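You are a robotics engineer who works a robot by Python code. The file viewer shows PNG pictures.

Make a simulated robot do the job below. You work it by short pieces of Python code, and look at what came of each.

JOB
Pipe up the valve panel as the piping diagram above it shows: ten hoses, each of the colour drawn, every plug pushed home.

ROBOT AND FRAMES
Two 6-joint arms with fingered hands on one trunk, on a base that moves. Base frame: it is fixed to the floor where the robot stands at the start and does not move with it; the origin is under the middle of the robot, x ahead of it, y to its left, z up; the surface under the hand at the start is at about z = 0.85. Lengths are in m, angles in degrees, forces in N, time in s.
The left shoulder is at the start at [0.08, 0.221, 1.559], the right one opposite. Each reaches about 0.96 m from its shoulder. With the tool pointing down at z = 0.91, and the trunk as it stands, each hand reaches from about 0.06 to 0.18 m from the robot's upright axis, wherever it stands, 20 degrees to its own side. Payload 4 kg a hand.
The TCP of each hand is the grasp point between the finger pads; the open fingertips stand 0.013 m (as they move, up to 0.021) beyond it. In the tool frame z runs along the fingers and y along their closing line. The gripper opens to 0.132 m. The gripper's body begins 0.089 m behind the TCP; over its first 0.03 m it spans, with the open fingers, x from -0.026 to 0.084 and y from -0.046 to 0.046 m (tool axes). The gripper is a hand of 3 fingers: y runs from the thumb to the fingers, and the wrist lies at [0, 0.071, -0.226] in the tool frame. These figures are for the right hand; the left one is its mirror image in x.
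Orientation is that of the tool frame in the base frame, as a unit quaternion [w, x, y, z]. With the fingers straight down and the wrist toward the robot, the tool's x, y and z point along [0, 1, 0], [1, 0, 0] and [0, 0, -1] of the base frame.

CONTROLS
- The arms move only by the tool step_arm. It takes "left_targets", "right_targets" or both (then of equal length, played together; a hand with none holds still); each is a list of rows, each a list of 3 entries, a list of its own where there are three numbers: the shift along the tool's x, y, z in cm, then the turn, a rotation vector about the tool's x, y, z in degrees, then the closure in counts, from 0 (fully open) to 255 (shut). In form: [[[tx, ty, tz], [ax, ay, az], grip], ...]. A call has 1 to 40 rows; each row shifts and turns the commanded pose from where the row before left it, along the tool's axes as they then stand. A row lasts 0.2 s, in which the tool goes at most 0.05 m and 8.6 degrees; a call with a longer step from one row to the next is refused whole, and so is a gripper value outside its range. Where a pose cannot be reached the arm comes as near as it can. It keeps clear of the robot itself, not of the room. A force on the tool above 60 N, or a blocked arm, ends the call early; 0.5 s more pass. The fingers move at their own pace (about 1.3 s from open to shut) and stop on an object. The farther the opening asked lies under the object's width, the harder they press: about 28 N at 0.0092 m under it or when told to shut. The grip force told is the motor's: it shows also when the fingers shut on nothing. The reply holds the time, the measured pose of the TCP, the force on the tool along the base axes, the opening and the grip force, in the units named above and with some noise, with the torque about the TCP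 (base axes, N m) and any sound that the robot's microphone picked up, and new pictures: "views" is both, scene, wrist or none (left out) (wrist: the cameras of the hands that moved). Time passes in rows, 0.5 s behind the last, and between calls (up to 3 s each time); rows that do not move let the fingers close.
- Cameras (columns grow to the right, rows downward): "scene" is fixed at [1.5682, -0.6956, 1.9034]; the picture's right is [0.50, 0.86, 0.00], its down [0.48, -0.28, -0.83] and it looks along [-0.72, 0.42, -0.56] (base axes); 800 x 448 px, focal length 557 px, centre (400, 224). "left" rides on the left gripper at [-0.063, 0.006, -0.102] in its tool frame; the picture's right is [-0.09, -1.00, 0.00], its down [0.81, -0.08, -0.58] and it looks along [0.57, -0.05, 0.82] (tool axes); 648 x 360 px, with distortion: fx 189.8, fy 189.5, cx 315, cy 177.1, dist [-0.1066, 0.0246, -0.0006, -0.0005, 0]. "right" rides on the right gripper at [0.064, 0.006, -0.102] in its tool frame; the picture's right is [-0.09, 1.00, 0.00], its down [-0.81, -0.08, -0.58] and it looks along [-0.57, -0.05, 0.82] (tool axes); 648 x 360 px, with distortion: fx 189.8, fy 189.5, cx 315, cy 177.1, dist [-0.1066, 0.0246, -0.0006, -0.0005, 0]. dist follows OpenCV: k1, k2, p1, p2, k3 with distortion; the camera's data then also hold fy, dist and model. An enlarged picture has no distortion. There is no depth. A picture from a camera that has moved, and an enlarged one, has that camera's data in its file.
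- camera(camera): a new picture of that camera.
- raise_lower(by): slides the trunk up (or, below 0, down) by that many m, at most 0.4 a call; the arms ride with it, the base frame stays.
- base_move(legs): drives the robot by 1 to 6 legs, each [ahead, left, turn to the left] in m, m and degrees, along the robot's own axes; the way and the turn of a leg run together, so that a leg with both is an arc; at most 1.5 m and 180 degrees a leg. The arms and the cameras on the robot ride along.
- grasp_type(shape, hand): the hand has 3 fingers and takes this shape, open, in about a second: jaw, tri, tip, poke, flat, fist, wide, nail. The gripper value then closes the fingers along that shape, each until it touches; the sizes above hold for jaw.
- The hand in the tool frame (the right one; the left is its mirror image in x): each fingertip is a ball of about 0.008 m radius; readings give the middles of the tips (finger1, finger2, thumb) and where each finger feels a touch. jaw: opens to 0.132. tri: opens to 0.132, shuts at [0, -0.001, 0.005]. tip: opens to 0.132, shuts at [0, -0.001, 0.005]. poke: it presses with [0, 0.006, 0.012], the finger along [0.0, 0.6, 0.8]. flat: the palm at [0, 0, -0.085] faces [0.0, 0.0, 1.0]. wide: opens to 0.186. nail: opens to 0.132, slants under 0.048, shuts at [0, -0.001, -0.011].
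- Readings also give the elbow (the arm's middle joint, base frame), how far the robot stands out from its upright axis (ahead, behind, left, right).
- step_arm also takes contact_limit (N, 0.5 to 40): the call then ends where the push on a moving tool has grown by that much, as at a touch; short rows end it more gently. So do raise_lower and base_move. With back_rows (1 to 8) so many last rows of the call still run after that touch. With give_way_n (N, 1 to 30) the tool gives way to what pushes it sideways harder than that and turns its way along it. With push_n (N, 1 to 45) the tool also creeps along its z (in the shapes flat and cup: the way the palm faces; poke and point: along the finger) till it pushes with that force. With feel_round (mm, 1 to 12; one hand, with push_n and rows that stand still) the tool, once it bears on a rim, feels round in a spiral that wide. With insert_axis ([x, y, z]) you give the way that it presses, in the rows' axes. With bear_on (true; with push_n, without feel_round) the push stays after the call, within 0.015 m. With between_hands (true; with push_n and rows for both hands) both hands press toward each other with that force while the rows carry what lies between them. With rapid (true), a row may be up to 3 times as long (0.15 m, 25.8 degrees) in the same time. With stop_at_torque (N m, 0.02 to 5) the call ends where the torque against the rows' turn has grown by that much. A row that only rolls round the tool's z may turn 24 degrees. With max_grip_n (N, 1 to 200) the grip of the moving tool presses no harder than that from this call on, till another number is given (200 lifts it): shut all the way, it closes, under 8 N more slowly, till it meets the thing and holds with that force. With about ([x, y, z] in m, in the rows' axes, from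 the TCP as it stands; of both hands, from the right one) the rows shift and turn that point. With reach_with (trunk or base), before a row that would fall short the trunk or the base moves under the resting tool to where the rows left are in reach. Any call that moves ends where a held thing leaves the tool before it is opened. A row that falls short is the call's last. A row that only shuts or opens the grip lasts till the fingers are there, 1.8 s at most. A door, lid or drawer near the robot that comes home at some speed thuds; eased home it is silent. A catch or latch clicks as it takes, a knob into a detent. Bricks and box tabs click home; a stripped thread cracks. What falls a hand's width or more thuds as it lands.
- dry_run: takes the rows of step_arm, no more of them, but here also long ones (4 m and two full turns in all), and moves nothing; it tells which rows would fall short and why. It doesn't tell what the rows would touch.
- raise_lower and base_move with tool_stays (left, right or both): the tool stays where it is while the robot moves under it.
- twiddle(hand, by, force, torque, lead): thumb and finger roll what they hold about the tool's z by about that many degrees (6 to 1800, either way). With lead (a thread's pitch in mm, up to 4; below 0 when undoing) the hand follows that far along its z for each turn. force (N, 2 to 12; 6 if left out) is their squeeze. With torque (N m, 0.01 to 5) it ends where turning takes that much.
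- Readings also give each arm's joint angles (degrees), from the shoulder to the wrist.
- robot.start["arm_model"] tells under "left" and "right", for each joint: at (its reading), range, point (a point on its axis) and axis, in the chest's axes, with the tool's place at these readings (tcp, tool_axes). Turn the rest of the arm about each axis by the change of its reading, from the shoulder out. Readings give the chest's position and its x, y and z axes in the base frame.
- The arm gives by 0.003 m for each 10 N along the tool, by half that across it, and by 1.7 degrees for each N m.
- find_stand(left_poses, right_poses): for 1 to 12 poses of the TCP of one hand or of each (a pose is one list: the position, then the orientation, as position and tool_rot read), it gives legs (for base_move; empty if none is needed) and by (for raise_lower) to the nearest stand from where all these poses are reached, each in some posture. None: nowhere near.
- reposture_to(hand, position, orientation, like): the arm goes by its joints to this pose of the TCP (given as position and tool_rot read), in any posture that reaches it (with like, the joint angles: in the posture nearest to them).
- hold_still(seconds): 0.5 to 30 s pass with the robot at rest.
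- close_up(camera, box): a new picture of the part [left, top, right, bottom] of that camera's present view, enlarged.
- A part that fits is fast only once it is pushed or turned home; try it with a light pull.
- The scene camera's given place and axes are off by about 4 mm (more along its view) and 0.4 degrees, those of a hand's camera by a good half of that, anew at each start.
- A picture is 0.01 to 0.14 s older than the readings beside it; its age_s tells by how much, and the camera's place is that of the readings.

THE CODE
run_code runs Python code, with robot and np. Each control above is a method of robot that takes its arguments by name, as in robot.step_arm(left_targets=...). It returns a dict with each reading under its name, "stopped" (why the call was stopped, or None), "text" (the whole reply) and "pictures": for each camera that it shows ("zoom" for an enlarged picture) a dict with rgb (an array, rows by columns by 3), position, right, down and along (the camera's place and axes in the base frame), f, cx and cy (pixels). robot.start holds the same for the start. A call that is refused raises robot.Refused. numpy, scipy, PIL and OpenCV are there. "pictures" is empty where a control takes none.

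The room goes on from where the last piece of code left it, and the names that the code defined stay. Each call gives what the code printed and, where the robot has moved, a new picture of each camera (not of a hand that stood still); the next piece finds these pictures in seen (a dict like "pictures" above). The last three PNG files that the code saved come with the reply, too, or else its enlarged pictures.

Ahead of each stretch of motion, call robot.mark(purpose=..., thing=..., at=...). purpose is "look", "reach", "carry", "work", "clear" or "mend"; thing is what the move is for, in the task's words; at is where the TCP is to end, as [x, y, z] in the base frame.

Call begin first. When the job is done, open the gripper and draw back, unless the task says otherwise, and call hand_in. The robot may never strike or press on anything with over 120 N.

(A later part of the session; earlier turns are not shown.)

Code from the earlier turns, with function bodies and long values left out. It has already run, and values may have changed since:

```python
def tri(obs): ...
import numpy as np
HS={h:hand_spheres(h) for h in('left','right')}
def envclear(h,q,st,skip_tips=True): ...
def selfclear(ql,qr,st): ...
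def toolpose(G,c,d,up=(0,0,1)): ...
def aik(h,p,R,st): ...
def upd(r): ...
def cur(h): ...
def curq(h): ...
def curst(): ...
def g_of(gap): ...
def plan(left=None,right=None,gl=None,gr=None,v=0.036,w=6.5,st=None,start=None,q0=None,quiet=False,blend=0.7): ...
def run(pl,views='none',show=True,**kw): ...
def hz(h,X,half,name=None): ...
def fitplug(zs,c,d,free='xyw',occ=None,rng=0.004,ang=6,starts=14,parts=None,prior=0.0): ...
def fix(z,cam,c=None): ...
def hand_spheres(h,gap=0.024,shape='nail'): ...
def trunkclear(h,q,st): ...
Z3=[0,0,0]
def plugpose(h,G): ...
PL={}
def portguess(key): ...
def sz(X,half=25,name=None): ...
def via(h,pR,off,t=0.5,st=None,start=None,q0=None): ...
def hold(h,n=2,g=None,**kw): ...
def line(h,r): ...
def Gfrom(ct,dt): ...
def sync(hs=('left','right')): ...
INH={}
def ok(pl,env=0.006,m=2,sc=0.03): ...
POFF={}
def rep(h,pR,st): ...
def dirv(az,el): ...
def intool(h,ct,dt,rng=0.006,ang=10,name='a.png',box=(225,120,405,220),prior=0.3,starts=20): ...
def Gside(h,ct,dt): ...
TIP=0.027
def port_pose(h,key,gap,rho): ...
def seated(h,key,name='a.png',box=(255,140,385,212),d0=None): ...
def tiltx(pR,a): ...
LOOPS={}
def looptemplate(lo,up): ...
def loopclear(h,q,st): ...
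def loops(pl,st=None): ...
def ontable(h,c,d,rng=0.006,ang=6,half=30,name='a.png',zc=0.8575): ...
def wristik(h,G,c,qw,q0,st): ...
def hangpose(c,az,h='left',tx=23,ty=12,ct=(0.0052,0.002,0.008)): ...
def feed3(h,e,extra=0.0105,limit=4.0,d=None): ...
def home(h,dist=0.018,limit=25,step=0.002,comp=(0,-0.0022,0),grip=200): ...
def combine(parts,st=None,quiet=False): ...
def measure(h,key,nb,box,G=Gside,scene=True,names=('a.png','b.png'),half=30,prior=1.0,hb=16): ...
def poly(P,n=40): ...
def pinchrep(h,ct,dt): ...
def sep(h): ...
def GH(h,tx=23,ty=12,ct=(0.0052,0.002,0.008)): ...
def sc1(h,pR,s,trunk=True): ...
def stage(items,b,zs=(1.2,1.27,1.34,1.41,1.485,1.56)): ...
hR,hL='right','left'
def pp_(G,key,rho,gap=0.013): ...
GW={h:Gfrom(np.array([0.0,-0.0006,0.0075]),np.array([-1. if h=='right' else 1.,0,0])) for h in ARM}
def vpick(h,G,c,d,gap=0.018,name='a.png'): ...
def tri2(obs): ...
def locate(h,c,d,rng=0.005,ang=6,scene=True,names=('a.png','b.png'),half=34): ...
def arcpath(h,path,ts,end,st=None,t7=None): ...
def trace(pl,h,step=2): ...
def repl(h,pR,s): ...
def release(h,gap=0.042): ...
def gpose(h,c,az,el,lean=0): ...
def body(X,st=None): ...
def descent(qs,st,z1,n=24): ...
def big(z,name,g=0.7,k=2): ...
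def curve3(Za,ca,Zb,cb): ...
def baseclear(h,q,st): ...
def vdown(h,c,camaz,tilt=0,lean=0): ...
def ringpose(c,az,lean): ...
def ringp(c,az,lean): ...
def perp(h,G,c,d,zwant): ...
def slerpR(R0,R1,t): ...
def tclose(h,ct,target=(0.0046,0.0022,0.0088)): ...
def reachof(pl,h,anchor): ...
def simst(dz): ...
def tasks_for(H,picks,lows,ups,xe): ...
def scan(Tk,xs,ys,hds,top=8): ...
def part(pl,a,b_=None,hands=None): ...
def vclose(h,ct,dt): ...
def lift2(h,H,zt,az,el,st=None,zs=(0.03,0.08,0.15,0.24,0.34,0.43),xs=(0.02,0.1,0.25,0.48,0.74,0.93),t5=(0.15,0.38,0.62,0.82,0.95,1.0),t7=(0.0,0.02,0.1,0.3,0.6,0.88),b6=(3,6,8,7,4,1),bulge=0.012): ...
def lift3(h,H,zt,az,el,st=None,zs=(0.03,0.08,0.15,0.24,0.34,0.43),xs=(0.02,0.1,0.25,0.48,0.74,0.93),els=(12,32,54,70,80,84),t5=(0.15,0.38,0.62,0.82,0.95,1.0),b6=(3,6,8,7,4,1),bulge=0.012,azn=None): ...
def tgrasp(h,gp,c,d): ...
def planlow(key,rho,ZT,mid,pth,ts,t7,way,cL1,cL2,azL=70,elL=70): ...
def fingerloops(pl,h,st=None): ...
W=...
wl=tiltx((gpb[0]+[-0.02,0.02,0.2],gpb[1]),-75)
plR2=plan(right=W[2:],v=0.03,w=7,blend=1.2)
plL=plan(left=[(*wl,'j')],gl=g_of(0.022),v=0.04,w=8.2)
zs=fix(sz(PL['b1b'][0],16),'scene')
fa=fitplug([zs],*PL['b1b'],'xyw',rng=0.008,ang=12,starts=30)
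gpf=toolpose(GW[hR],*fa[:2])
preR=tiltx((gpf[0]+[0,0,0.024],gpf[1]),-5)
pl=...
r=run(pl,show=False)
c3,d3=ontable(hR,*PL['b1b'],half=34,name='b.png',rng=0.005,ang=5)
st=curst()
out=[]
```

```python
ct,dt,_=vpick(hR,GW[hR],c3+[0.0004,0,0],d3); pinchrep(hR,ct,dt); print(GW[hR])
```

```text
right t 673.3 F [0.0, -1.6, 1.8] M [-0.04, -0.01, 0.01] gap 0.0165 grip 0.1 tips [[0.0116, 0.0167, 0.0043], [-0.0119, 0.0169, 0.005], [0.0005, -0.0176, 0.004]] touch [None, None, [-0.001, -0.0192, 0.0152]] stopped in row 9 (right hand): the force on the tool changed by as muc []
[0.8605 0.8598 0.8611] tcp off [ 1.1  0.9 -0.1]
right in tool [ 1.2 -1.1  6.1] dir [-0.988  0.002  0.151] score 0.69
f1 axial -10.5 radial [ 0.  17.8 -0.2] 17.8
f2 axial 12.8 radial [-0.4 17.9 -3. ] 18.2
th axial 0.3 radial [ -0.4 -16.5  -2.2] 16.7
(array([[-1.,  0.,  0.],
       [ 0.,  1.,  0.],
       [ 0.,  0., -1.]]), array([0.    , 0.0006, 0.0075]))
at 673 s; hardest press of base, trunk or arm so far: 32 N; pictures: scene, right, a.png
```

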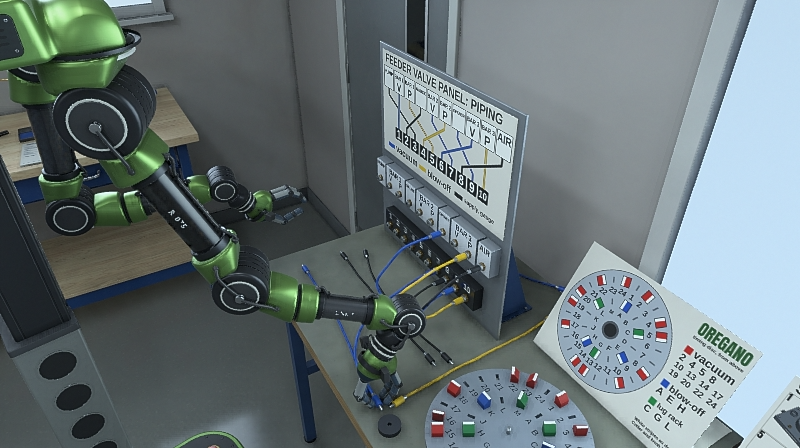

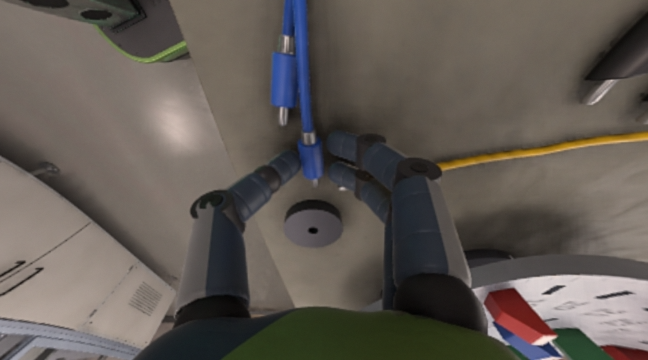

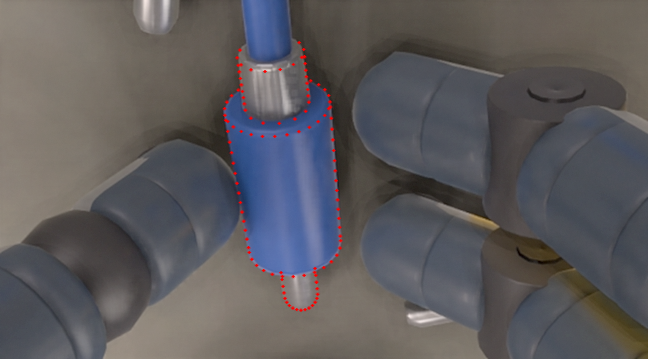

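```python
r=hold(hR,2,push_n=3); r=hold(hR,1,255,push_n=3,max_grip_n=7); line(hR,r); sync((hR,))
c_,d_,_=intool(hR,ct,dt,rng=0.002,ang=5,box=(250,120,390,198),name='a.png'); pinchrep(hR,c_,d_)
INH[hR]=Gfrom(c_,d_); HS[hR]=hand_spheres(hR,0.011,'jaw'); st=curst(); c0,d0,_=plugpose(hR,INH[hR])
cE=np.array([0.64,-0.442,0.832]); eR=gpose(hR,cE,295,-27,42)[:2]; print(rep(hR,eR,st))
W=arcpath(hR,[c0+[-0.003,-0.008,0.022],(0.79,-0.365,0.905),(0.735,-0.41,0.90),(0.675,-0.435,0.868),cE],(0.1,0.33,0.6,0.85,1),eR)
pl=plan(right=W,v=0.026,w=7.5,blend=1.2); trace(pl,hR,2); print([int(1e3*trunkclear(hR,q,st)) for q in pl['QQ'][hR]])
```

```text
right t 675.2 F [1.5, 0.5, 2.3] M [0.02, -0.02, -0.05] gap 0.0095 grip 6.9 tips [[0.0121, 0.0123, 0.0055], [-0.0119, 0.0129, 0.0041], [-0.0004, -0.0144, 0.0039]] touch [[0.011, 0.0081, 0.0085], [-0.0117, 0.0079, 0.0065], [-0.0006, -0.0077, 0.0049]]  []
right in tool [0.9 0.3 6.1] dir [-0.989  0.02   0.148] score 0.59
f1 axial -10.9 radial [ 0.4 12.2  1. ] 12.2
f2 axial 12.6 radial [-0.3 12.3 -3.8] 12.9
th axial 0.7 radial [ -0.6 -14.7  -2.3] 14.9
[-23, -27, 90, -7, -43, 110] m39/J1 env 0.051 table tr 0.07
right 17 rows {'margin': (4.9, 0, 'J4'), 'env': (0.015, 0, 7, 'table'), 'trunk': -0.004, 'jump': 11} end [-23. -27.  90.  -7. -43. 109.]
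arm-arm (0.245, 16)
0 [ 0.826 -0.321  0.861] d [ 0.99 -0.01 -0.13] hose side [ 1.   -0.03  0.02] [31, 15, 58, -13, -110, -19]
2 [ 0.824 -0.326  0.873] d [ 1.   -0.06 -0.02] hose side [ 0.99 -0.11  0.12] [30, 5, 75, -13, -107, -12]
4 [ 0.814 -0.338  0.887] d [ 0.98 -0.18  0.07] hose side [ 0.95 -0.25  0.2 ] [27, -5, 88, -12, -100, 0]
6 [ 0.796 -0.358  0.899] d [ 0.93 -0.34  0.11] hose side [ 0.88 -0.42  0.22] [22, -14, 97, -11, -92, 16]
8 [ 0.768 -0.383  0.903] d [ 0.87 -0.5   0.06] hose side [ 0.79 -0.59  0.15] [14, -22, 101, -9, -81, 35]
10 [ 0.732 -0.409  0.896] d [ 0.78 -0.63 -0.08] hose side [ 0.69 -0.72  0.  ] [2, -27, 102, -8, -70, 57]
12 [ 0.692 -0.428  0.877] d [ 0.66 -0.71 -0.25] hose side [ 0.57 -0.8  -0.17] [-10, -29, 99, -7, -58, 79]
14 [ 0.656 -0.439  0.849] d [ 0.49 -0.78 -0.4 ] hose side [ 0.4  -0.86 -0.31] [-19, -28, 94, -7, -48, 100]
16 [ 0.64  -0.442  0.832] d [ 0.38 -0.81 -0.45] hose side [ 0.29 -0.89 -0.36] [-23, -27, 90, -7, -43, 109]
16 [ 0.64  -0.442  0.832] d [ 0.38 -0.81 -0.45] hose side [ 0.29 -0.89 -0.36] [-23, -27, 90, -7, -43, 109]
[195, 166, 132, 99, 67, 37, 12, -2, -3, 2, 14, 30, 46, 59, 69, 71, 72]
at 675 s; hardest press of base, trunk or arm so far: 32 N; pictures: scene, right, a.png
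```

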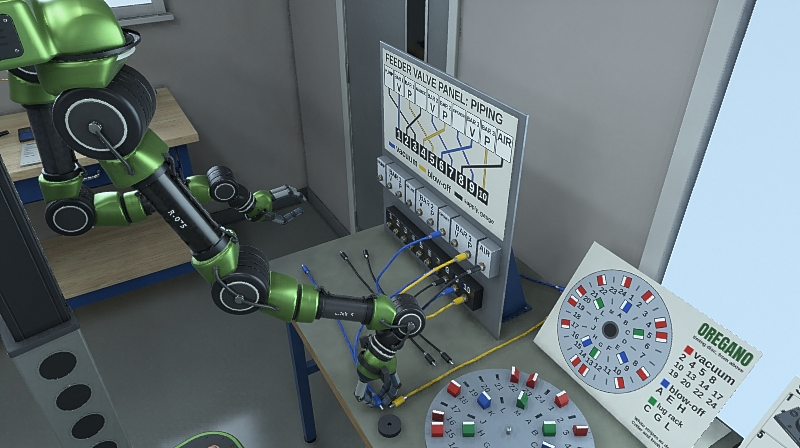

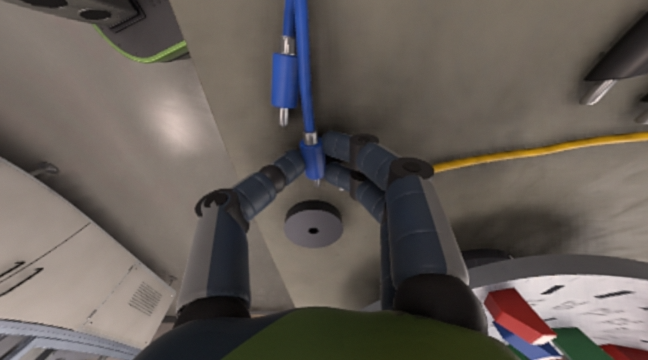

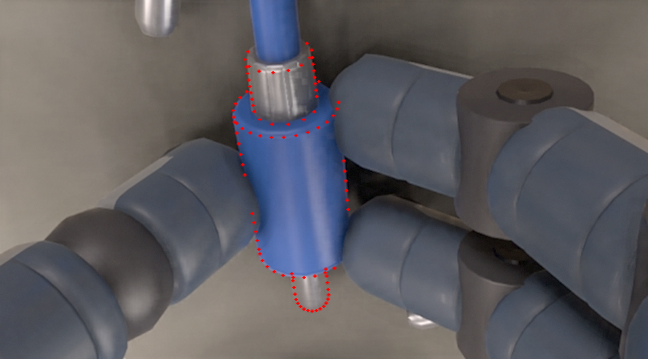

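```python
W=arcpath(hR,[c0+[-0.004,-0.005,0.022],(0.78,-0.345,0.905),(0.72,-0.388,0.903),(0.668,-0.428,0.872),cE],(0.1,0.33,0.6,0.85,1),eR)
pl=plan(right=W,v=0.026,w=7.5,blend=1.2); ok(pl); print(robot.dry_run(right_targets=pl['rows'][hR])['text'][:80])
robot.mark(purpose='mend',thing='blue hose, second plug to hang over the front edge',at=eR[0].tolist())
r=run(pl,show=False); line(hR,r); sync()
z=sz((0.66,-0.34,0.85),55,'b.png')
```

```text
right 17 rows {'margin': (4.9, 0, 'J4'), 'env': (0.015, 0, 7, 'table'), 'trunk': 0.003, 'jump': 11} end [-23. -27.  90.  -7. -43. 109.]
arm-arm (0.243, 11)
every row is in reach
right fingertips at the last pose, as now bent (base frame
right t 679.1 F [-0.6, 0.0, 0.7] M [0.04, -0.05, -0.01] gap 0.0089 grip 7.6 tips [[0.0121, 0.0123, 0.0055], [-0.0119, 0.0129, 0.0041], [-0.0004, -0.0144, 0.0039]] touch [[0.0114, 0.0069, 0.0058], [-0.0124, 0.0072, 0.0048], [0.0005, -0.007, 0.0034]]  []
at 679 s; hardest press of base, trunk or arm so far: 32 N; pictures: scene, right, b.png
```

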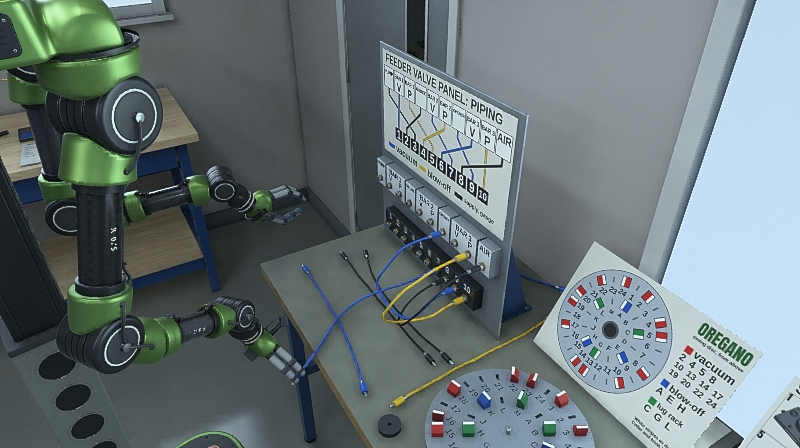

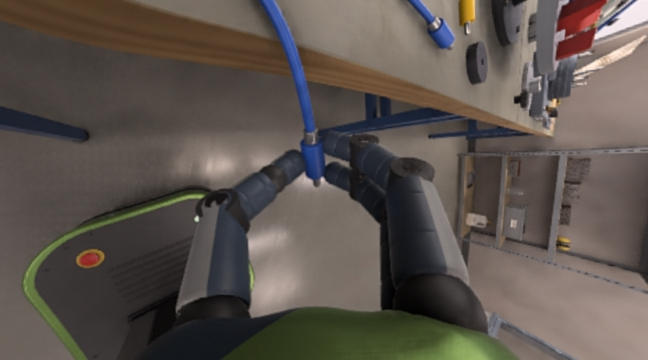

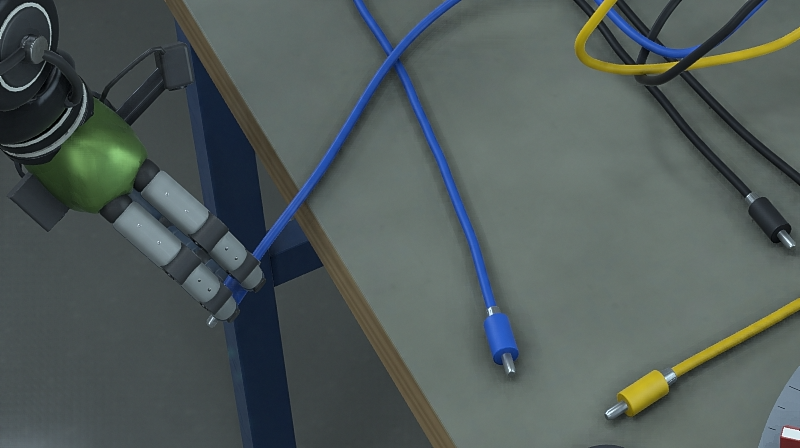

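```python
def lead(pl,h,n,g):
    pl['rows'][h]=[[Z3,Z3,g]]*n+[[a,b_,g] for a,b_,_ in pl['rows'][h]]; pl['QQ'][h]=[curq(h)]*n+pl['QQ'][h]; pl['poses'][h]=[cur(h)]*n+pl['poses'][h]; pl['n']+=n; return pl
st=curst(); p,R=cur(hR); HS[hR]=hand_spheres(hR,0.042,'jaw')
cH=np.array([0.635,-0.44,0.775]); dH=dirv(285,-60)
gp=toolpose(GH(hR),cH,dH,(0.1,-1,0.6)); pre=(gp[0]+0.055*gp[1][:,0]-0.035*gp[1][:,2],gp[1]); print(rep(hR,gp,st),rep(hR,pre,st),pre[0])
w1=(p-0.035*R[:,2]+[0,-0.012,0.005],R,'l')
pl=plan(right=[w1,via(hR,pre,(0,-0.02,0.02),0.5,q0=aik(hR,w1[0],R,st)[0]),(*pre,'j')],gr=g_of(0.042),v=0.035,w=8.3,blend=1.0); lead(pl,hR,1,g_of(0.042))
print([np.round(p_,3).tolist() for p_,_ in pl['poses'][hR][::3]])
```

```text
[-4, -7, 70, -32, -76, -74] m38/J4 env 0.019 table tr 0.05 [-4, -18, 87, -31, -82, -77] m32/J4 env 0.073 table tr 0.03 [ 0.6487 -0.4827  0.8232]
right 26 rows {'margin': (32.9, 25, 'J4'), 'env': (0.017, 18, 0, 'table'), 'trunk': 0.026, 'jump': 9} end [ -4. -18.  87. -31. -82. -77.]
arm-arm (0.218, 19)
[[0.637, -0.447, 0.834], [0.623, -0.465, 0.868], [0.625, -0.433, 0.886], [0.618, -0.41, 0.895], [0.607, -0.4, 0.894], [0.598, -0.402, 0.879], [0.599, -0.413, 0.853], [0.613, -0.437, 0.832], [0.638, -0.471, 0.823]]
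at 679 s; hardest press of base, trunk or arm so far: 32 N; pictures: none, as the robot has not moved
```

```python
G0=(np.eye(3),np.zeros(3))
def tcppath(h,q0,path,ts,end,st=None,t7=None):
    st=st or curst(); q1=aik(h,*end[:2],st)[0]; W=[]; q=np.array(q0,float)
    for i,(c,t) in enumerate(zip(path,ts)):
        qw=(q0+(q1-q0)*t)[3:]
        if t7 is not None: qw[2]=q0[5]+(q1[5]-q0[5])*t7[i]
        q,pR=wristik(h,G0,np.array(c),qw,q,st); W.append((*pR,'l'))
    return W+[(*end[:2],'l')]
q1=aik(hR,w1[0],R,st)[0]
W=[w1]+tcppath(hR,q1,[(0.615,-0.478,0.865),(0.615,-0.485,0.858),(0.625,-0.49,0.845),(0.638,-0.488,0.832)],(0.25,0.5,0.72,0.9),pre,t7=(0.2,0.42,0.65,0.85))
pl=plan(right=W,gr=g_of(0.042),v=0.035,w=8.3,blend=1.0); lead(pl,hR,1,g_of(0.042)); print([int(1e3*trunkclear(hR,q,st)) for q in pl['QQ'][hR]])
LOOPS['L6']=poly([(0.577,-0.005,0.934),(0.577,-0.06,0.93),(0.58,-0.15,0.89),(0.59,-0.28,0.86),(0.615,-0.385,0.853),(0.63,-0.42,0.82),(0.635,-0.44,0.775),(0.64,-0.452,0.75)],90); loops(pl)
```

```text
right 26 rows {'margin': (30.7, 14, 'J1'), 'env': (0.058, 0, 7, 'table'), 'trunk': 0.026, 'jump': 12} end [ -4. -18.  87. -31. -82. -77.]
arm-arm (0.223, 25)
[73, 74, 83, 90, 89, 89, 88, 89, 89, 90, 89, 89, 89, 89, 90, 88, 86, 85, 81, 71, 57, 47, 39, 33, 28, 26, 26]
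right loops (0.018, 'L6', 14, 68) row 0 [18, 23, 41, 55, 58, 60, 61, 60, 61, 61, 62, 62, 62, 61, 60, 59, 56, 54, 52, 50, 47, 45, 44, 43, 42, 42, 41]
at 679 s; hardest press of base, trunk or arm so far: 32 N; pictures: none, as the robot has not moved
```

```python
ok(pl); robot.mark(purpose='reach',thing='blue hose, second plug hanging over the front edge',at=gp[0].tolist())
r=run(pl,show=False); line(hR,r); sync()
Pr=robot.camera(camera=hR)['pictures'][hR]; z=sz(cH,30,'b.png'); zq=hz(hR,cH,70,'a.png')
```

```text
right t 686.2 F [0.4, 0.2, 0.9] M [0.0, 0.02, -0.01] gap 0.0389 grip 0.1 tips [[0.0123, 0.0276, 0.0062], [-0.012, 0.0286, 0.0058], [-0.0001, -0.0301, 0.0055]] touch None  []
at 686 s; hardest press of base, trunk or arm so far: 32 N; pictures: scene, right, b.png, a.png
```

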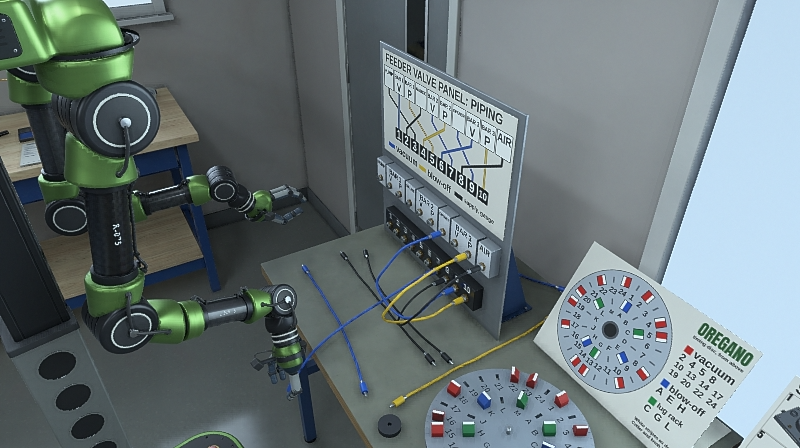

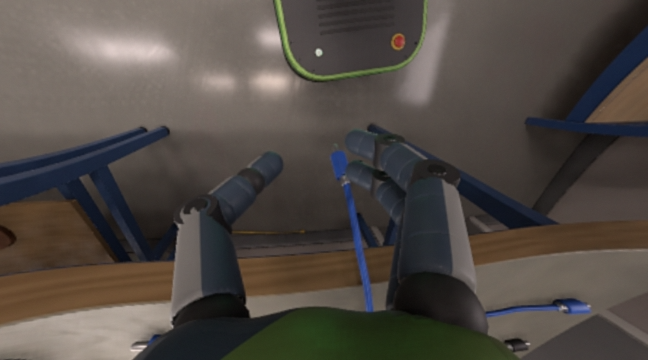

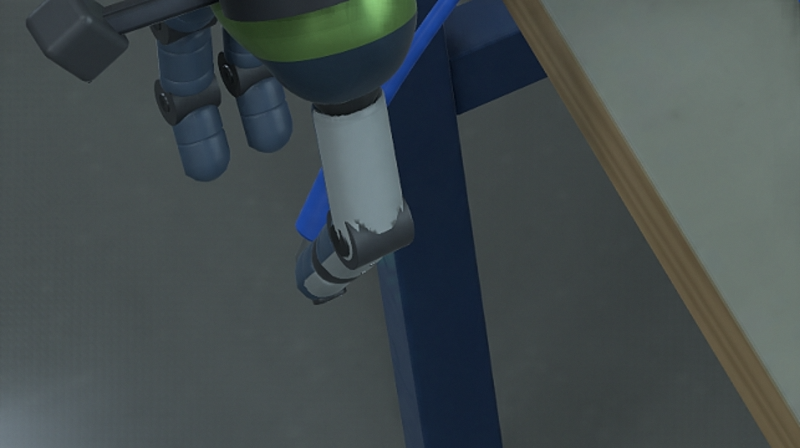

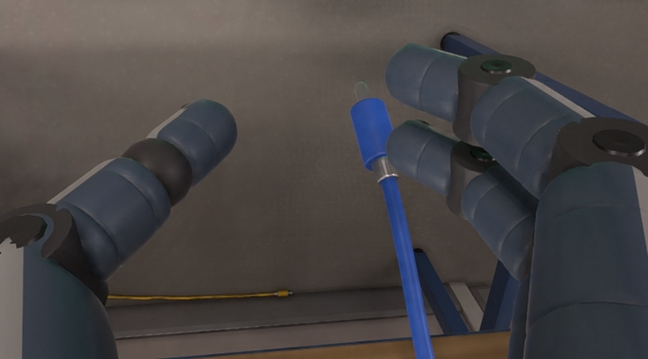

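```python
g,e_=tri([(fix(zq,hR),372,132),(fix(z,'scene'),320,205)]); print(g,e_)
A1,A2=locate(hR,g,dH,rng=0.006,ang=12,half=26); cH,dH=A2
gp=toolpose(GH(hR),cH,dH,(0.1,-1,0.6)); pre=(gp[0]+0.034*gp[1][:,0]-0.02*gp[1][:,2],gp[1]); print(rep(hR,gp,curst()))
assert np.linalg.norm(cH-g)<0.012
pl=plan(right=[(*pre,'l')],gr=g_of(0.034),v=0.02,w=4); ok(pl)
r=run(pl,show=False); line(hR,r); sync()
A1,A2=locate(hR,cH,dH,rng=0.005,ang=8)
```

```text
[ 0.6147 -0.4595  0.7733] [0.0016597126016549986, 0.0016597126016548959]
hand  [ 0.6117 -0.4551  0.7699] [ 0.088 -0.569 -0.817] 0.66
joint [ 0.6122 -0.4558  0.7711] [ 0.079 -0.545 -0.835] 0.47
[-6, -6, 68, -27, -79, -73] m35/J4 env 0.024 table tr 0.05
right 4 rows {'margin': (31.4, 3, 'J4'), 'env': (0.061, 3, 5, 'table'), 'trunk': 0.027, 'jump': 3} end [ -6. -13.  79. -27. -84. -75.]
arm-arm (0.206, 3)
right t 687.5 F [-0.1, 0.6, -0.1] M [-0.05, -0.03, -0.01] gap 0.0343 grip 0.0 tips [[0.0119, 0.0249, 0.0045], [-0.0126, 0.0245, 0.0049], [0.0002, -0.0269, 0.0038]] touch None  []
hand  [ 0.614  -0.4572  0.771 ] [ 0.09  -0.554 -0.828] 0.7
joint [ 0.614  -0.4574  0.7712] [ 0.082 -0.543 -0.835] 0.56
at 688 s; hardest press of base, trunk or arm so far: 32 N; pictures: scene, right, b.png, a.png
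```

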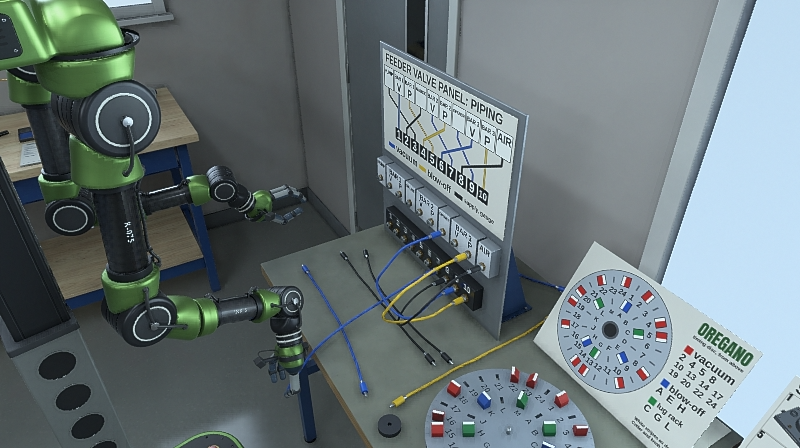

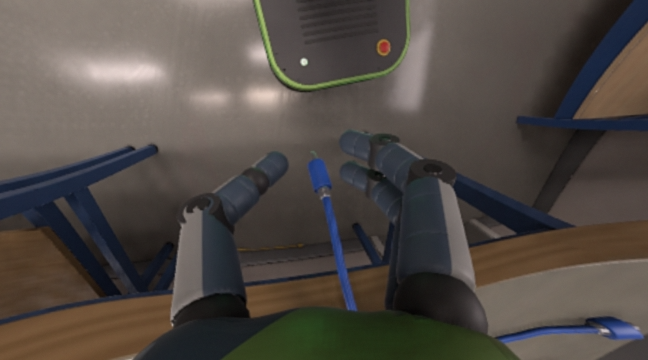

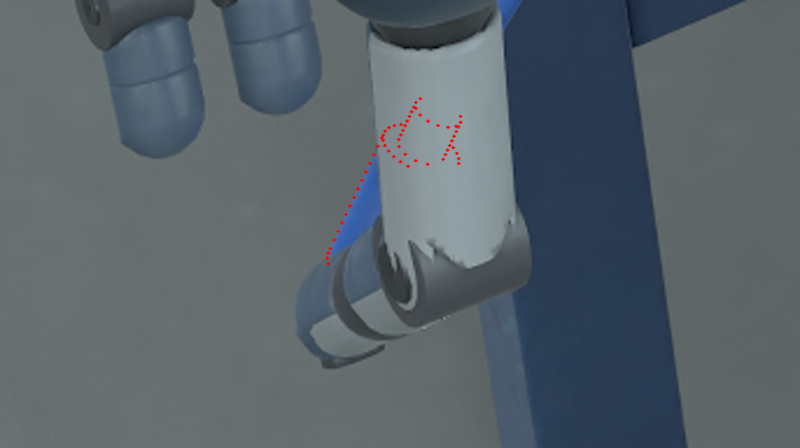

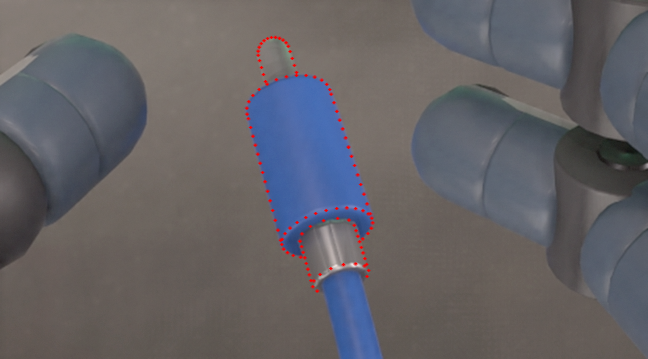

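```python
tclose.__defaults__=((0.0050,0.0022,0.0087),)
cH,dH=A2; gp=toolpose(GH(hR),cH,dH,(0.1,-1,0.6)); ctR,dtR=tgrasp(hR,gp,cH,dH); POFF['U4']=np.zeros(3); st=curst()
for zt in(1.58,1.53):
    s=(*st[:3],zt)
    for rho in(-50,-20,20,50,70): 
        a=aik(hR,*port_pose(hR,'U4',-0.014,rho),s); print(zt,rho,rep(hR,port_pose(hR,'U4',-0.014,rho),s),loopclear(hR,a[0],s) if a else '')
```

```text
right 5 rows {'margin': (31.9, 0, 'J4'), 'env': (0.025, 4, 21, 'table'), 'trunk': 0.033, 'jump': 4} end [ -6.  -6.  68. -28. -79. -73.]
arm-arm (0.203, 4)
right t 688.9 F [0.3, 0.9, 0.2] M [0.04, 0.01, -0.01] gap 0.0287 grip 0.2 tips [[0.0119, 0.0229, 0.0059], [-0.0118, 0.0223, 0.006], [0.0004, -0.0244, 0.0042]] touch None  []
right in tool [5.1 2.2 6. ] dir [ 0.384 -0.199  0.902] score 0.69
off by 2.8
right t 690.4 F [0.4, 0.6, 0.5] M [-0.01, 0.02, 0.03] gap 0.0046 grip 15.0 tips [[0.0121, 0.0127, 0.0064], [-0.0116, 0.0012, 0.0018], [0.0004, -0.0101, 0.0028]] touch [[0.0086, 0.0095, 0.0055], [-0.0045, 0.0029, -0.0015], [0.003, -0.0057, 0.0031]]  []
right in tool [4.4 2.6 8.4] dir [ 0.26  -0.347  0.901] score 0.64
f1 axial -3.3 radial [8.5 8.9 1. ] 12.4
f2 axial -9.6 radial [-13.5  -4.8   2.1] 14.5
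th axial -1.7 radial [ -3.6 -13.3  -4.1] 14.4
1.58 -50 [-8, 13, 67, 164, -15, -23] m0/J3 env 0.017 U4 tr 0.15 (0.069, 'L8', 12, 59)
1.58 -20 [-12, 14, 67, 174, -2, -60] m-9/J3 env 0.018 U4 tr 0.15 (0.081, 'L8', 4, 59)
1.58 20 [-16, 18, 59, -60, -15, 139] m33/J5 env 0.017 U4 tr 0.17 (0.081, 'L8', 4, 59)
1.58 50 [-18, 23, 47, -76, -26, 129] m42/J5 env 0.017 U4 tr 0.19 (0.082, 'L8', 2, 61)
1.58 70 [-19, 26, 37, -88, -34, 125] m35/J2 env 0.018 U4 tr 0.21 (0.079, 'L8', 23, 54)
1.53 -50 [-8, 11, 78, 144, -7, -2] m20/J3 env 0.017 U4 tr 0.14 (0.069, 'L8', 12, 59)
1.53 -20 [-12, 13, 78, 2, -7, 112] m59/J5 env 0.018 U4 tr 0.14 (0.08, 'L8', 4, 59)
1.53 20 [-16, 16, 71, -38, -21, 115] m56/J5 env 0.017 U4 tr 0.15 (0.081, 'L8', 4, 59)
1.53 50 [-18, 19, 62, -57, -31, 108] m60/J2 env 0.018 U4 tr 0.17 (0.082, 'L8', 2, 61)
1.53 70 [-19, 20, 56, -70, -36, 103] m54/J2 env 0.018 U4 tr 0.17 (0.079, 'L8', 23, 54)
at 691 s; hardest press of base, trunk or arm so far: 32 N; pictures: scene, right, b.png, a.png
```

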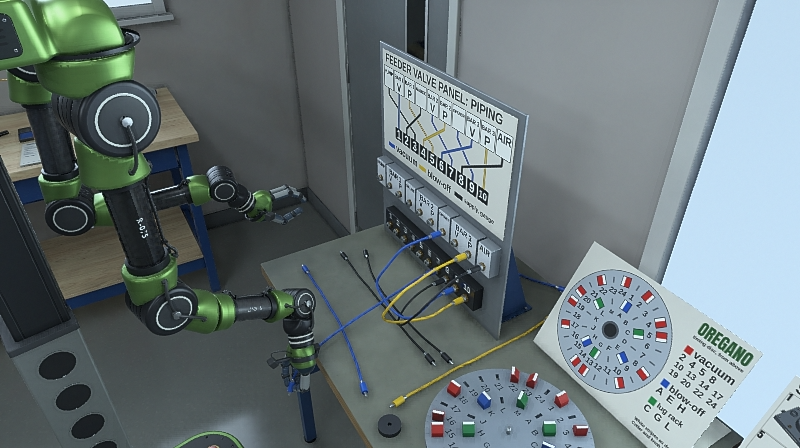

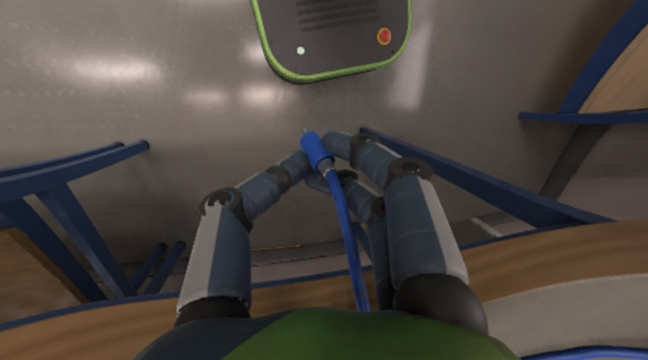

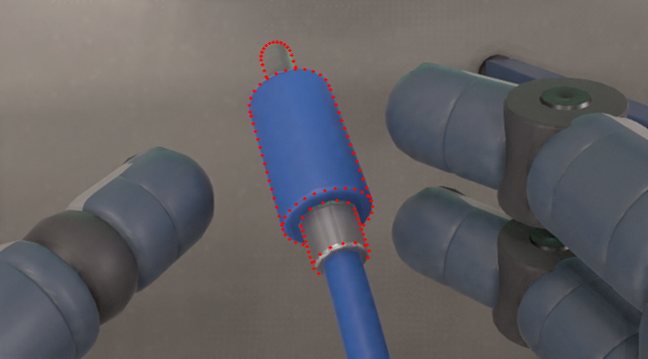

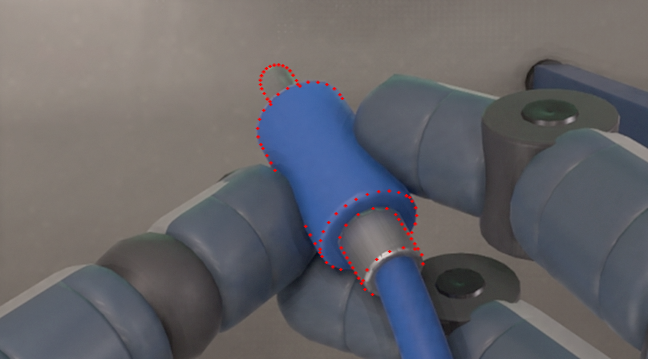

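```python
LOOPS.pop('L6',None); rho=45; st=curst(); key='U4'
tR=port_pose(hR,key,0.024,rho); cT=portguess(key)-[0,TIP+0.024,0]; anchor=portguess('L6')-[0,0.035,0]
pth=[(0.605,-0.455,0.835),(0.585,-0.425,0.915),(0.555,-0.35,0.995),(0.52,-0.25,1.055),(0.49,-0.14,1.077),cT]
W=arcpath(hR,pth,(0.06,0.22,0.48,0.75,0.94,1),tR,t7=(0.1,0.32,0.6,0.85,0.97,1))
pl=plan(right=W,v=0.034,w=8.2,blend=1.2); trace(pl,hR,4); loops(pl); reachof(pl,hR,anchor); print([int(1e3*selfclear(curq(hL),q,st)) for q in pl['QQ'][hR]])
```

```text
right 27 rows {'margin': (30.9, 9, 'J1'), 'env': (0.031, 0, 6, 'table'), 'trunk': 0.032, 'jump': 11} end [-21.  15.  60. -67. -28. 125.]
arm-arm (0.046, 24)
0 [ 0.613 -0.456  0.777] d [ 0.2  -0.39 -0.9 ] hose side [-0.09  0.98 -0.16] [-5, -8, 71, -27, -79, -73]
4 [ 0.6   -0.447  0.856] d [ 0.07  0.03 -1.  ] hose side [0.15 0.94 0.3 ] [-13, -27, 100, -30, -73, -45]
8 [ 0.58  -0.414  0.926] d [-0.08  0.43 -0.9 ] hose side [0.5  0.66 0.56] [-24, -35, 107, -36, -65, -4]
12 [ 0.56  -0.363  0.981] d [-0.21  0.73 -0.65] hose side [0.84 0.29 0.46] [-30, -33, 105, -43, -55, 34]
16 [ 0.537 -0.3    1.025] d [-0.23  0.9  -0.36] hose side [ 1.   -0.01  0.06] [-31, -25, 99, -49, -46, 67]
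20 [ 0.512 -0.219  1.061] d [-0.14  0.99 -0.1 ] hose side [ 0.89 -0.18 -0.42] [-29, -12, 89, -58, -37, 100]
24 [ 0.486 -0.09   1.075] d [-0.03  1.    0.01] hose side [ 0.7  -0.24 -0.67] [-22, 9, 68, -65, -29, 121]
26 [ 0.483 -0.056  1.074] d [-0.  1. -0.] hose side [ 0.68 -0.26 -0.68] [-21, 15, 60, -67, -28, 125]
right loops (0.067, 'L8', 0, 58) row 23 [179, 191, 211, 229, 244, 237, 231, 226, 219, 208, 198, 189, 181, 172, 159, 145, 133, 123, 113, 102, 89, 80, 72, 67, 67, 73, 75]
from anchor [432, 428, 423, 418, 412, 405, 399, 391, 383, 372, 362, 352, 343, 333, 322, 309, 298, 287, 276, 263, 246, 227, 210, 195, 181, 174, 172]
[204, 206, 212, 221, 232, 242, 244, 246, 247, 243, 232, 221, 210, 199, 177, 153, 131, 109, 91, 77, 73, 78, 63, 48, 46, 52, 56]
at 691 s; hardest press of base, trunk or arm so far: 32 N; pictures: none, as the robot has not moved
```

```python
ok(pl); robot.mark(purpose='carry',thing='blue hose plug to BAR 2 V',at=port_pose(hR,key,-0.014,rho)[0].tolist())
r=run(pl,show=False); line(hR,r); sync()
c_,d_,_=intool(hR,ctR,dtR,rng=0.003,ang=10,box=(245,115,385,193),name=None); INH[hR]=Gside(hR,c_,d_)
e,e2=measure(hR,key,['U3','U5'],(240,95,400,192))
z=sz((0.52,-0.12,1.02),50,'c.png')
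```

```text
right t 696.5 F [0.3, -0.8, 0.1] M [-0.01, -0.01, -0.02] gap 0.0051 grip 15.2 tips [[0.0111, 0.0142, 0.0068], [-0.0115, -0.0004, 0.0011], [0.0002, -0.0095, 0.0014]] touch [[0.0089, 0.0084, 0.0061], None, [0.0026, -0.0042, 0.0034]]  []
right in tool [5.3 2.9 7. ] dir [ 0.219 -0.343  0.914] score 0.74
[('U4', [1.3, 0.3], np.float64(0.76)), ('U3', [1.0, 0.1], np.float64(0.68))]
right panel shift mm [ 0.7 -1.   0.4] rot mrad [ 0.  -0.2  0. ] sd [0.5 1.1 0.4] rms 0.27
hand : in tool [5.3 2.9 7.1] [ 0.219 -0.342  0.914] 0.72 port [ 0.7 -1.   0.5] 0.76 hole-tip [ 2.2 24.1  0.4] dir [ 1.6 -1.1]
joint: in tool [5.3 2.8 7.2] [ 0.221 -0.343  0.913] 0.66 scene port 0.8 hole-tip [ 2.1 24.   0.4] dir [ 1.5 -1.1]
at 697 s; hardest press of base, trunk or arm so far: 32 N; pictures: scene, right, b.png, a.png, c.png
```

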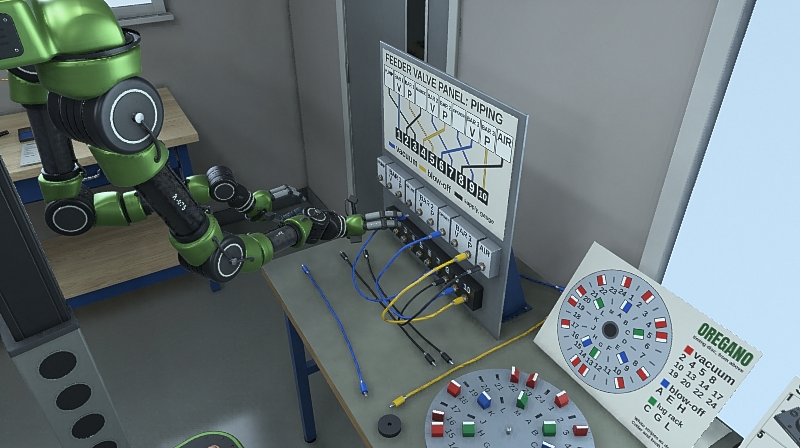

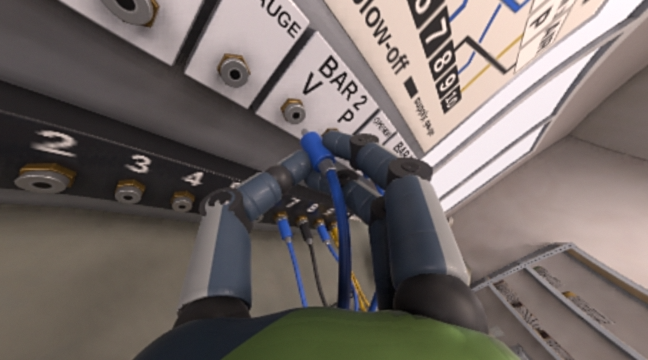

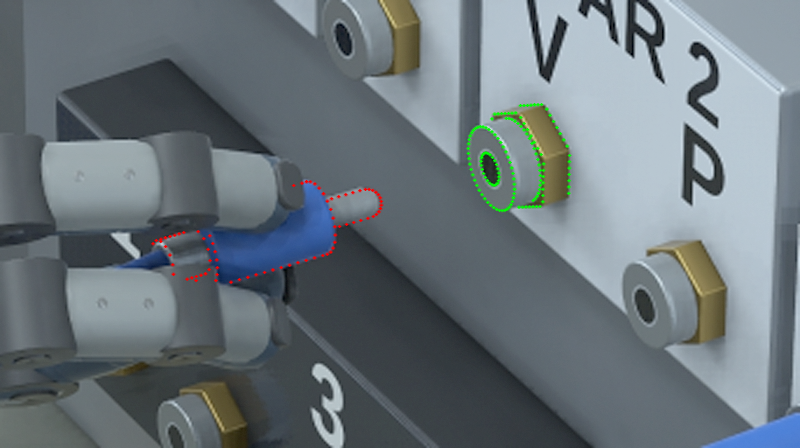

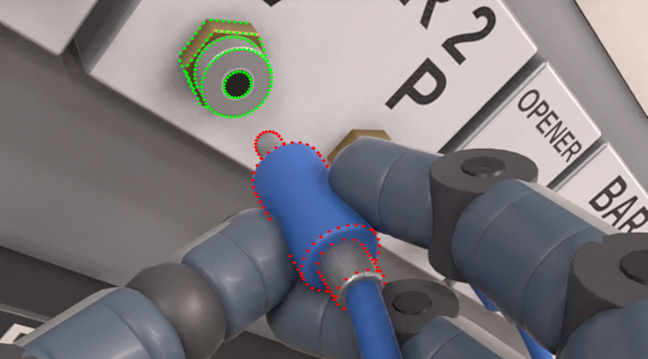

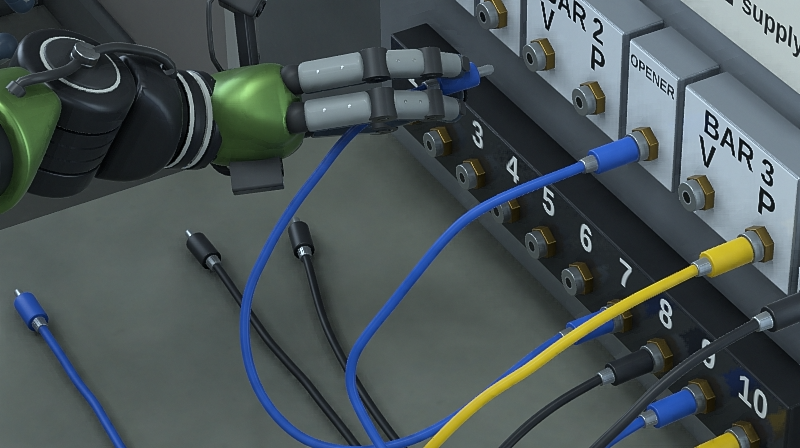

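```python
def insert(h,key,e,label,rho,comp=(0,-0.0013,0),grip=200):
    robot.mark(purpose='work',thing=label,at=port_pose(h,key,-0.014,rho)[0].tolist())
    r,sin=feed3(h,e); g_,d,c=seated(h,key,box=(245,108,395,191))
    good=sin>0.0045 and g_<0.0095 and np.abs(np.degrees(d[[0,2]])).max()<6
    if not good: print('NOT pushing'); z=sz(portguess(key)+[0,-0.02,0],16,'b.png'); return False
    r=home(h,comp=comp,grip=grip); z=sz(portguess(key)+[0,-0.02,0],16,'b.png'); return True
insert(hR,key,(e+e2)/2,'blue hose plug into BAR 2 V',rho)
```

```text
right t 699.7 F [-0.4, 1.7, 0.6] M [0.0, 0.0, 0.0] gap 0.0052 grip 15.0 tips [[0.0111, 0.0142, 0.0068], [-0.0115, -0.0004, 0.0011], [0.0002, -0.0095, 0.0014]] touch [[0.0086, 0.0101, 0.0063], None, [0.0022, -0.0031, 0.0026]] stopped in row 12 (right hand): the force on the tool changed by as mu []
moved [ 1.4 32.8 -0.2] stem in about 8.8 rows 12
port [ 0.1  0.  -0.1] 0.81 | gap mm 5.9 tilt deg x,z [ 1.4 -1.1] mouth [0.1 0.1] score 0.74 in tool [5.1 3.  7.9]
right t 702.3 F [0.6, -14.2, 2.2] M [0.2, 0.03, -0.01] gap 0.005 grip 28.0 tips [[0.0124, 0.0155, 0.0065], [-0.0118, -0.0014, -0.0001], [0.0001, -0.0063, 0.0005]] touch [[0.0095, 0.0111, 0.0063], None, [0.0004, -0.0019, 0.0009]]  ['heard: snap']
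moved [-1.1  8.9 -1. ] ['heard: snap']
at 702 s; hardest press of base, trunk or arm so far: 32 N; pictures: scene, right, a.png, b.png
```

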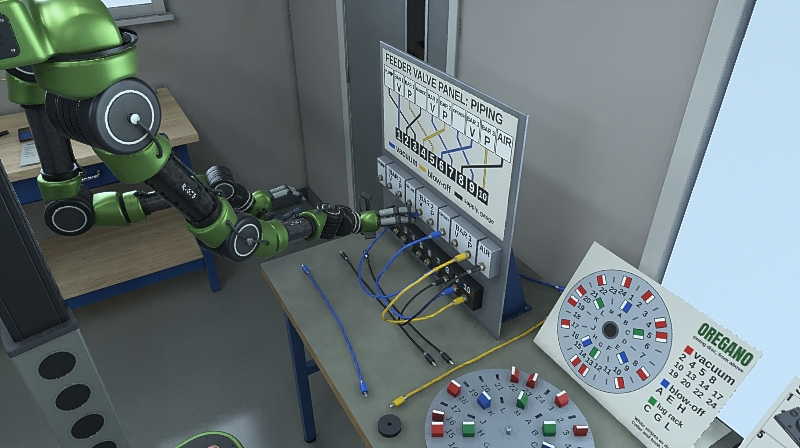

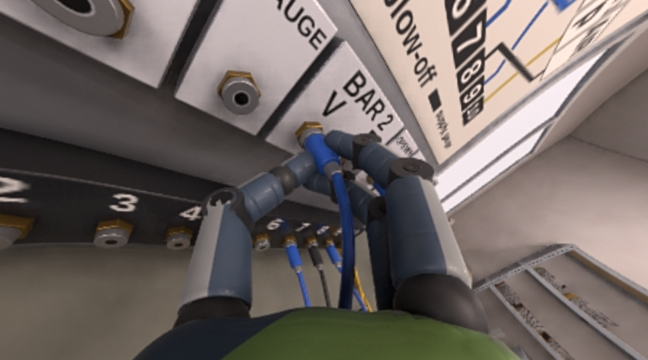

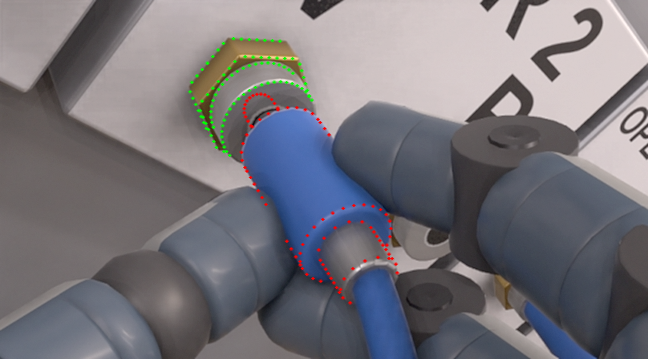

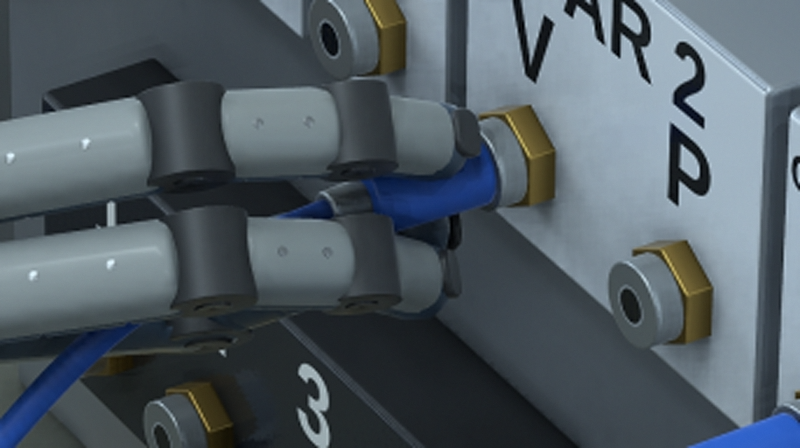

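```python
robot.mark(purpose='clear',thing='blue hose plug in BAR 2 V',at=[0.56,-0.40,0.93])
r=release(hR,0.038); sync(); st=curst(); p,R=cur(hR); xs=R[:,0]
LOOPS['L6']=looptemplate('L6','U4'); LOOPS['L6'][:,0]-=0.025*np.sin(np.linspace(0,np.pi,len(LOOPS['L6'])))
zs=fix(sz(PL['b2a'][0],14),'scene'); f_=fitplug([zs],*PL['b2a'],'xyw',rng=0.01,ang=12,starts=30); print(f_,PL['b2a']); 
PL['b2a']=(f_[0],f_[1]); gpb=toolpose(GW[hL],*PL['b2a']); HS[hL]=hand_spheres(hL,0.022,'jaw')
for zt in(1.52,1.535,1.55): 
    s=(*st[:3],zt); print(zt,rep(hL,gpb,s),'|',rep(hL,toolpose(GW[hL],(0.155,-0.28,0.85),(-1,0,0)),s))
ZT=1.535; dz=ZT-st[3]; s2=(*st[:3],ZT); preL=tiltx((gpb[0]+[0,0,0.024-dz],gpb[1]),-4); wR=hangpose((0.55,-0.40,0.93-dz),98,hR)
w2=(p+0.045*xs+[0,-0.12,0.01],R,'l'); q2=aik(hR,w2[0],R,st)[0]
plR=plan(right=[(p+0.03*xs+[0,-0.02,0],R,'l'),w2]+tcppath(hR,q2,[(0.47,-0.24,1.10),(0.50,-0.32,1.06),(0.53,-0.375,1.01)],(0.25,0.55,0.82),wR),v=0.042,w=8.2,blend=1.2); loops(plR)
plL=plan(left=[via(hL,preL,(-0.02,0,0.0)),(*preL,'j')],gl=g_of(0.021),v=0.03,w=7)
for dl in(0,2,4): pl=combine({hL:(plL,0),hR:(plR,dl)})
```

```text
right t 703.5 F [0.1, 0.5, -0.2] M [-0.04, 0.01, 0.0] gap 0.0368 grip 0.0 tips [[0.0117, 0.0283, 0.005], [-0.0123, 0.0242, 0.0053], [-0.0007, -0.0261, 0.0043]] touch None  []
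(array([ 0.2943, -0.2763,  0.8575]), array([-0.9997,  0.0241,  0.    ]), np.float64(0.6806573042859247)) (array([ 0.278 , -0.2812,  0.8575]), array([-0.9999, -0.0141,  0.    ]))
1.52 [-18, 36, 35, 4, -111, 5] m4/J4 env 0.014 table tr 0.25 | [-3, 36, 33, -5, -109, -8] m6/J4 env 0.017 table tr 0.28
1.535 [-18, 39, 26, 4, -105, 5] m10/J4 env 0.014 table tr 0.27 | [-3, 41, 22, -5, -102, -7] m13/J4 env 0.017 table tr 0.30
1.55 none | none
right 25 rows {'margin': (28.7, 21, 'J2'), 'env': (0.021, 0, 15, 'U3'), 'trunk': 0.049, 'jump': 10} end [-21. -24. 117. -35. -86. -60.]
arm-arm (0.011, 3)
right loops (0.011, 'L6', 5, 35) row 0 [11, 16, 24, 33, 44, 50, 56, 64, 75, 83, 90, 95, 101, 108, 117, 125, 134, 143, 152, 157, 163, 169, 176, 182, 184]
left 13 rows {'margin': (1.4, 12, 'J4'), 'env': (0.058, 8, 14, 'table'), 'trunk': 0.041, 'jump': 6} end [ -18.   30.   48.    4. -114.    6.]
arm-arm (0.019, 12)
25 rows, arm-arm (0.03, 2)
27 rows, arm-arm (0.031, 8)
29 rows, arm-arm (0.016, 9)
at 704 s; hardest press of base, trunk or arm so far: 32 N; pictures: scene, right, 1491_zoom.png
```

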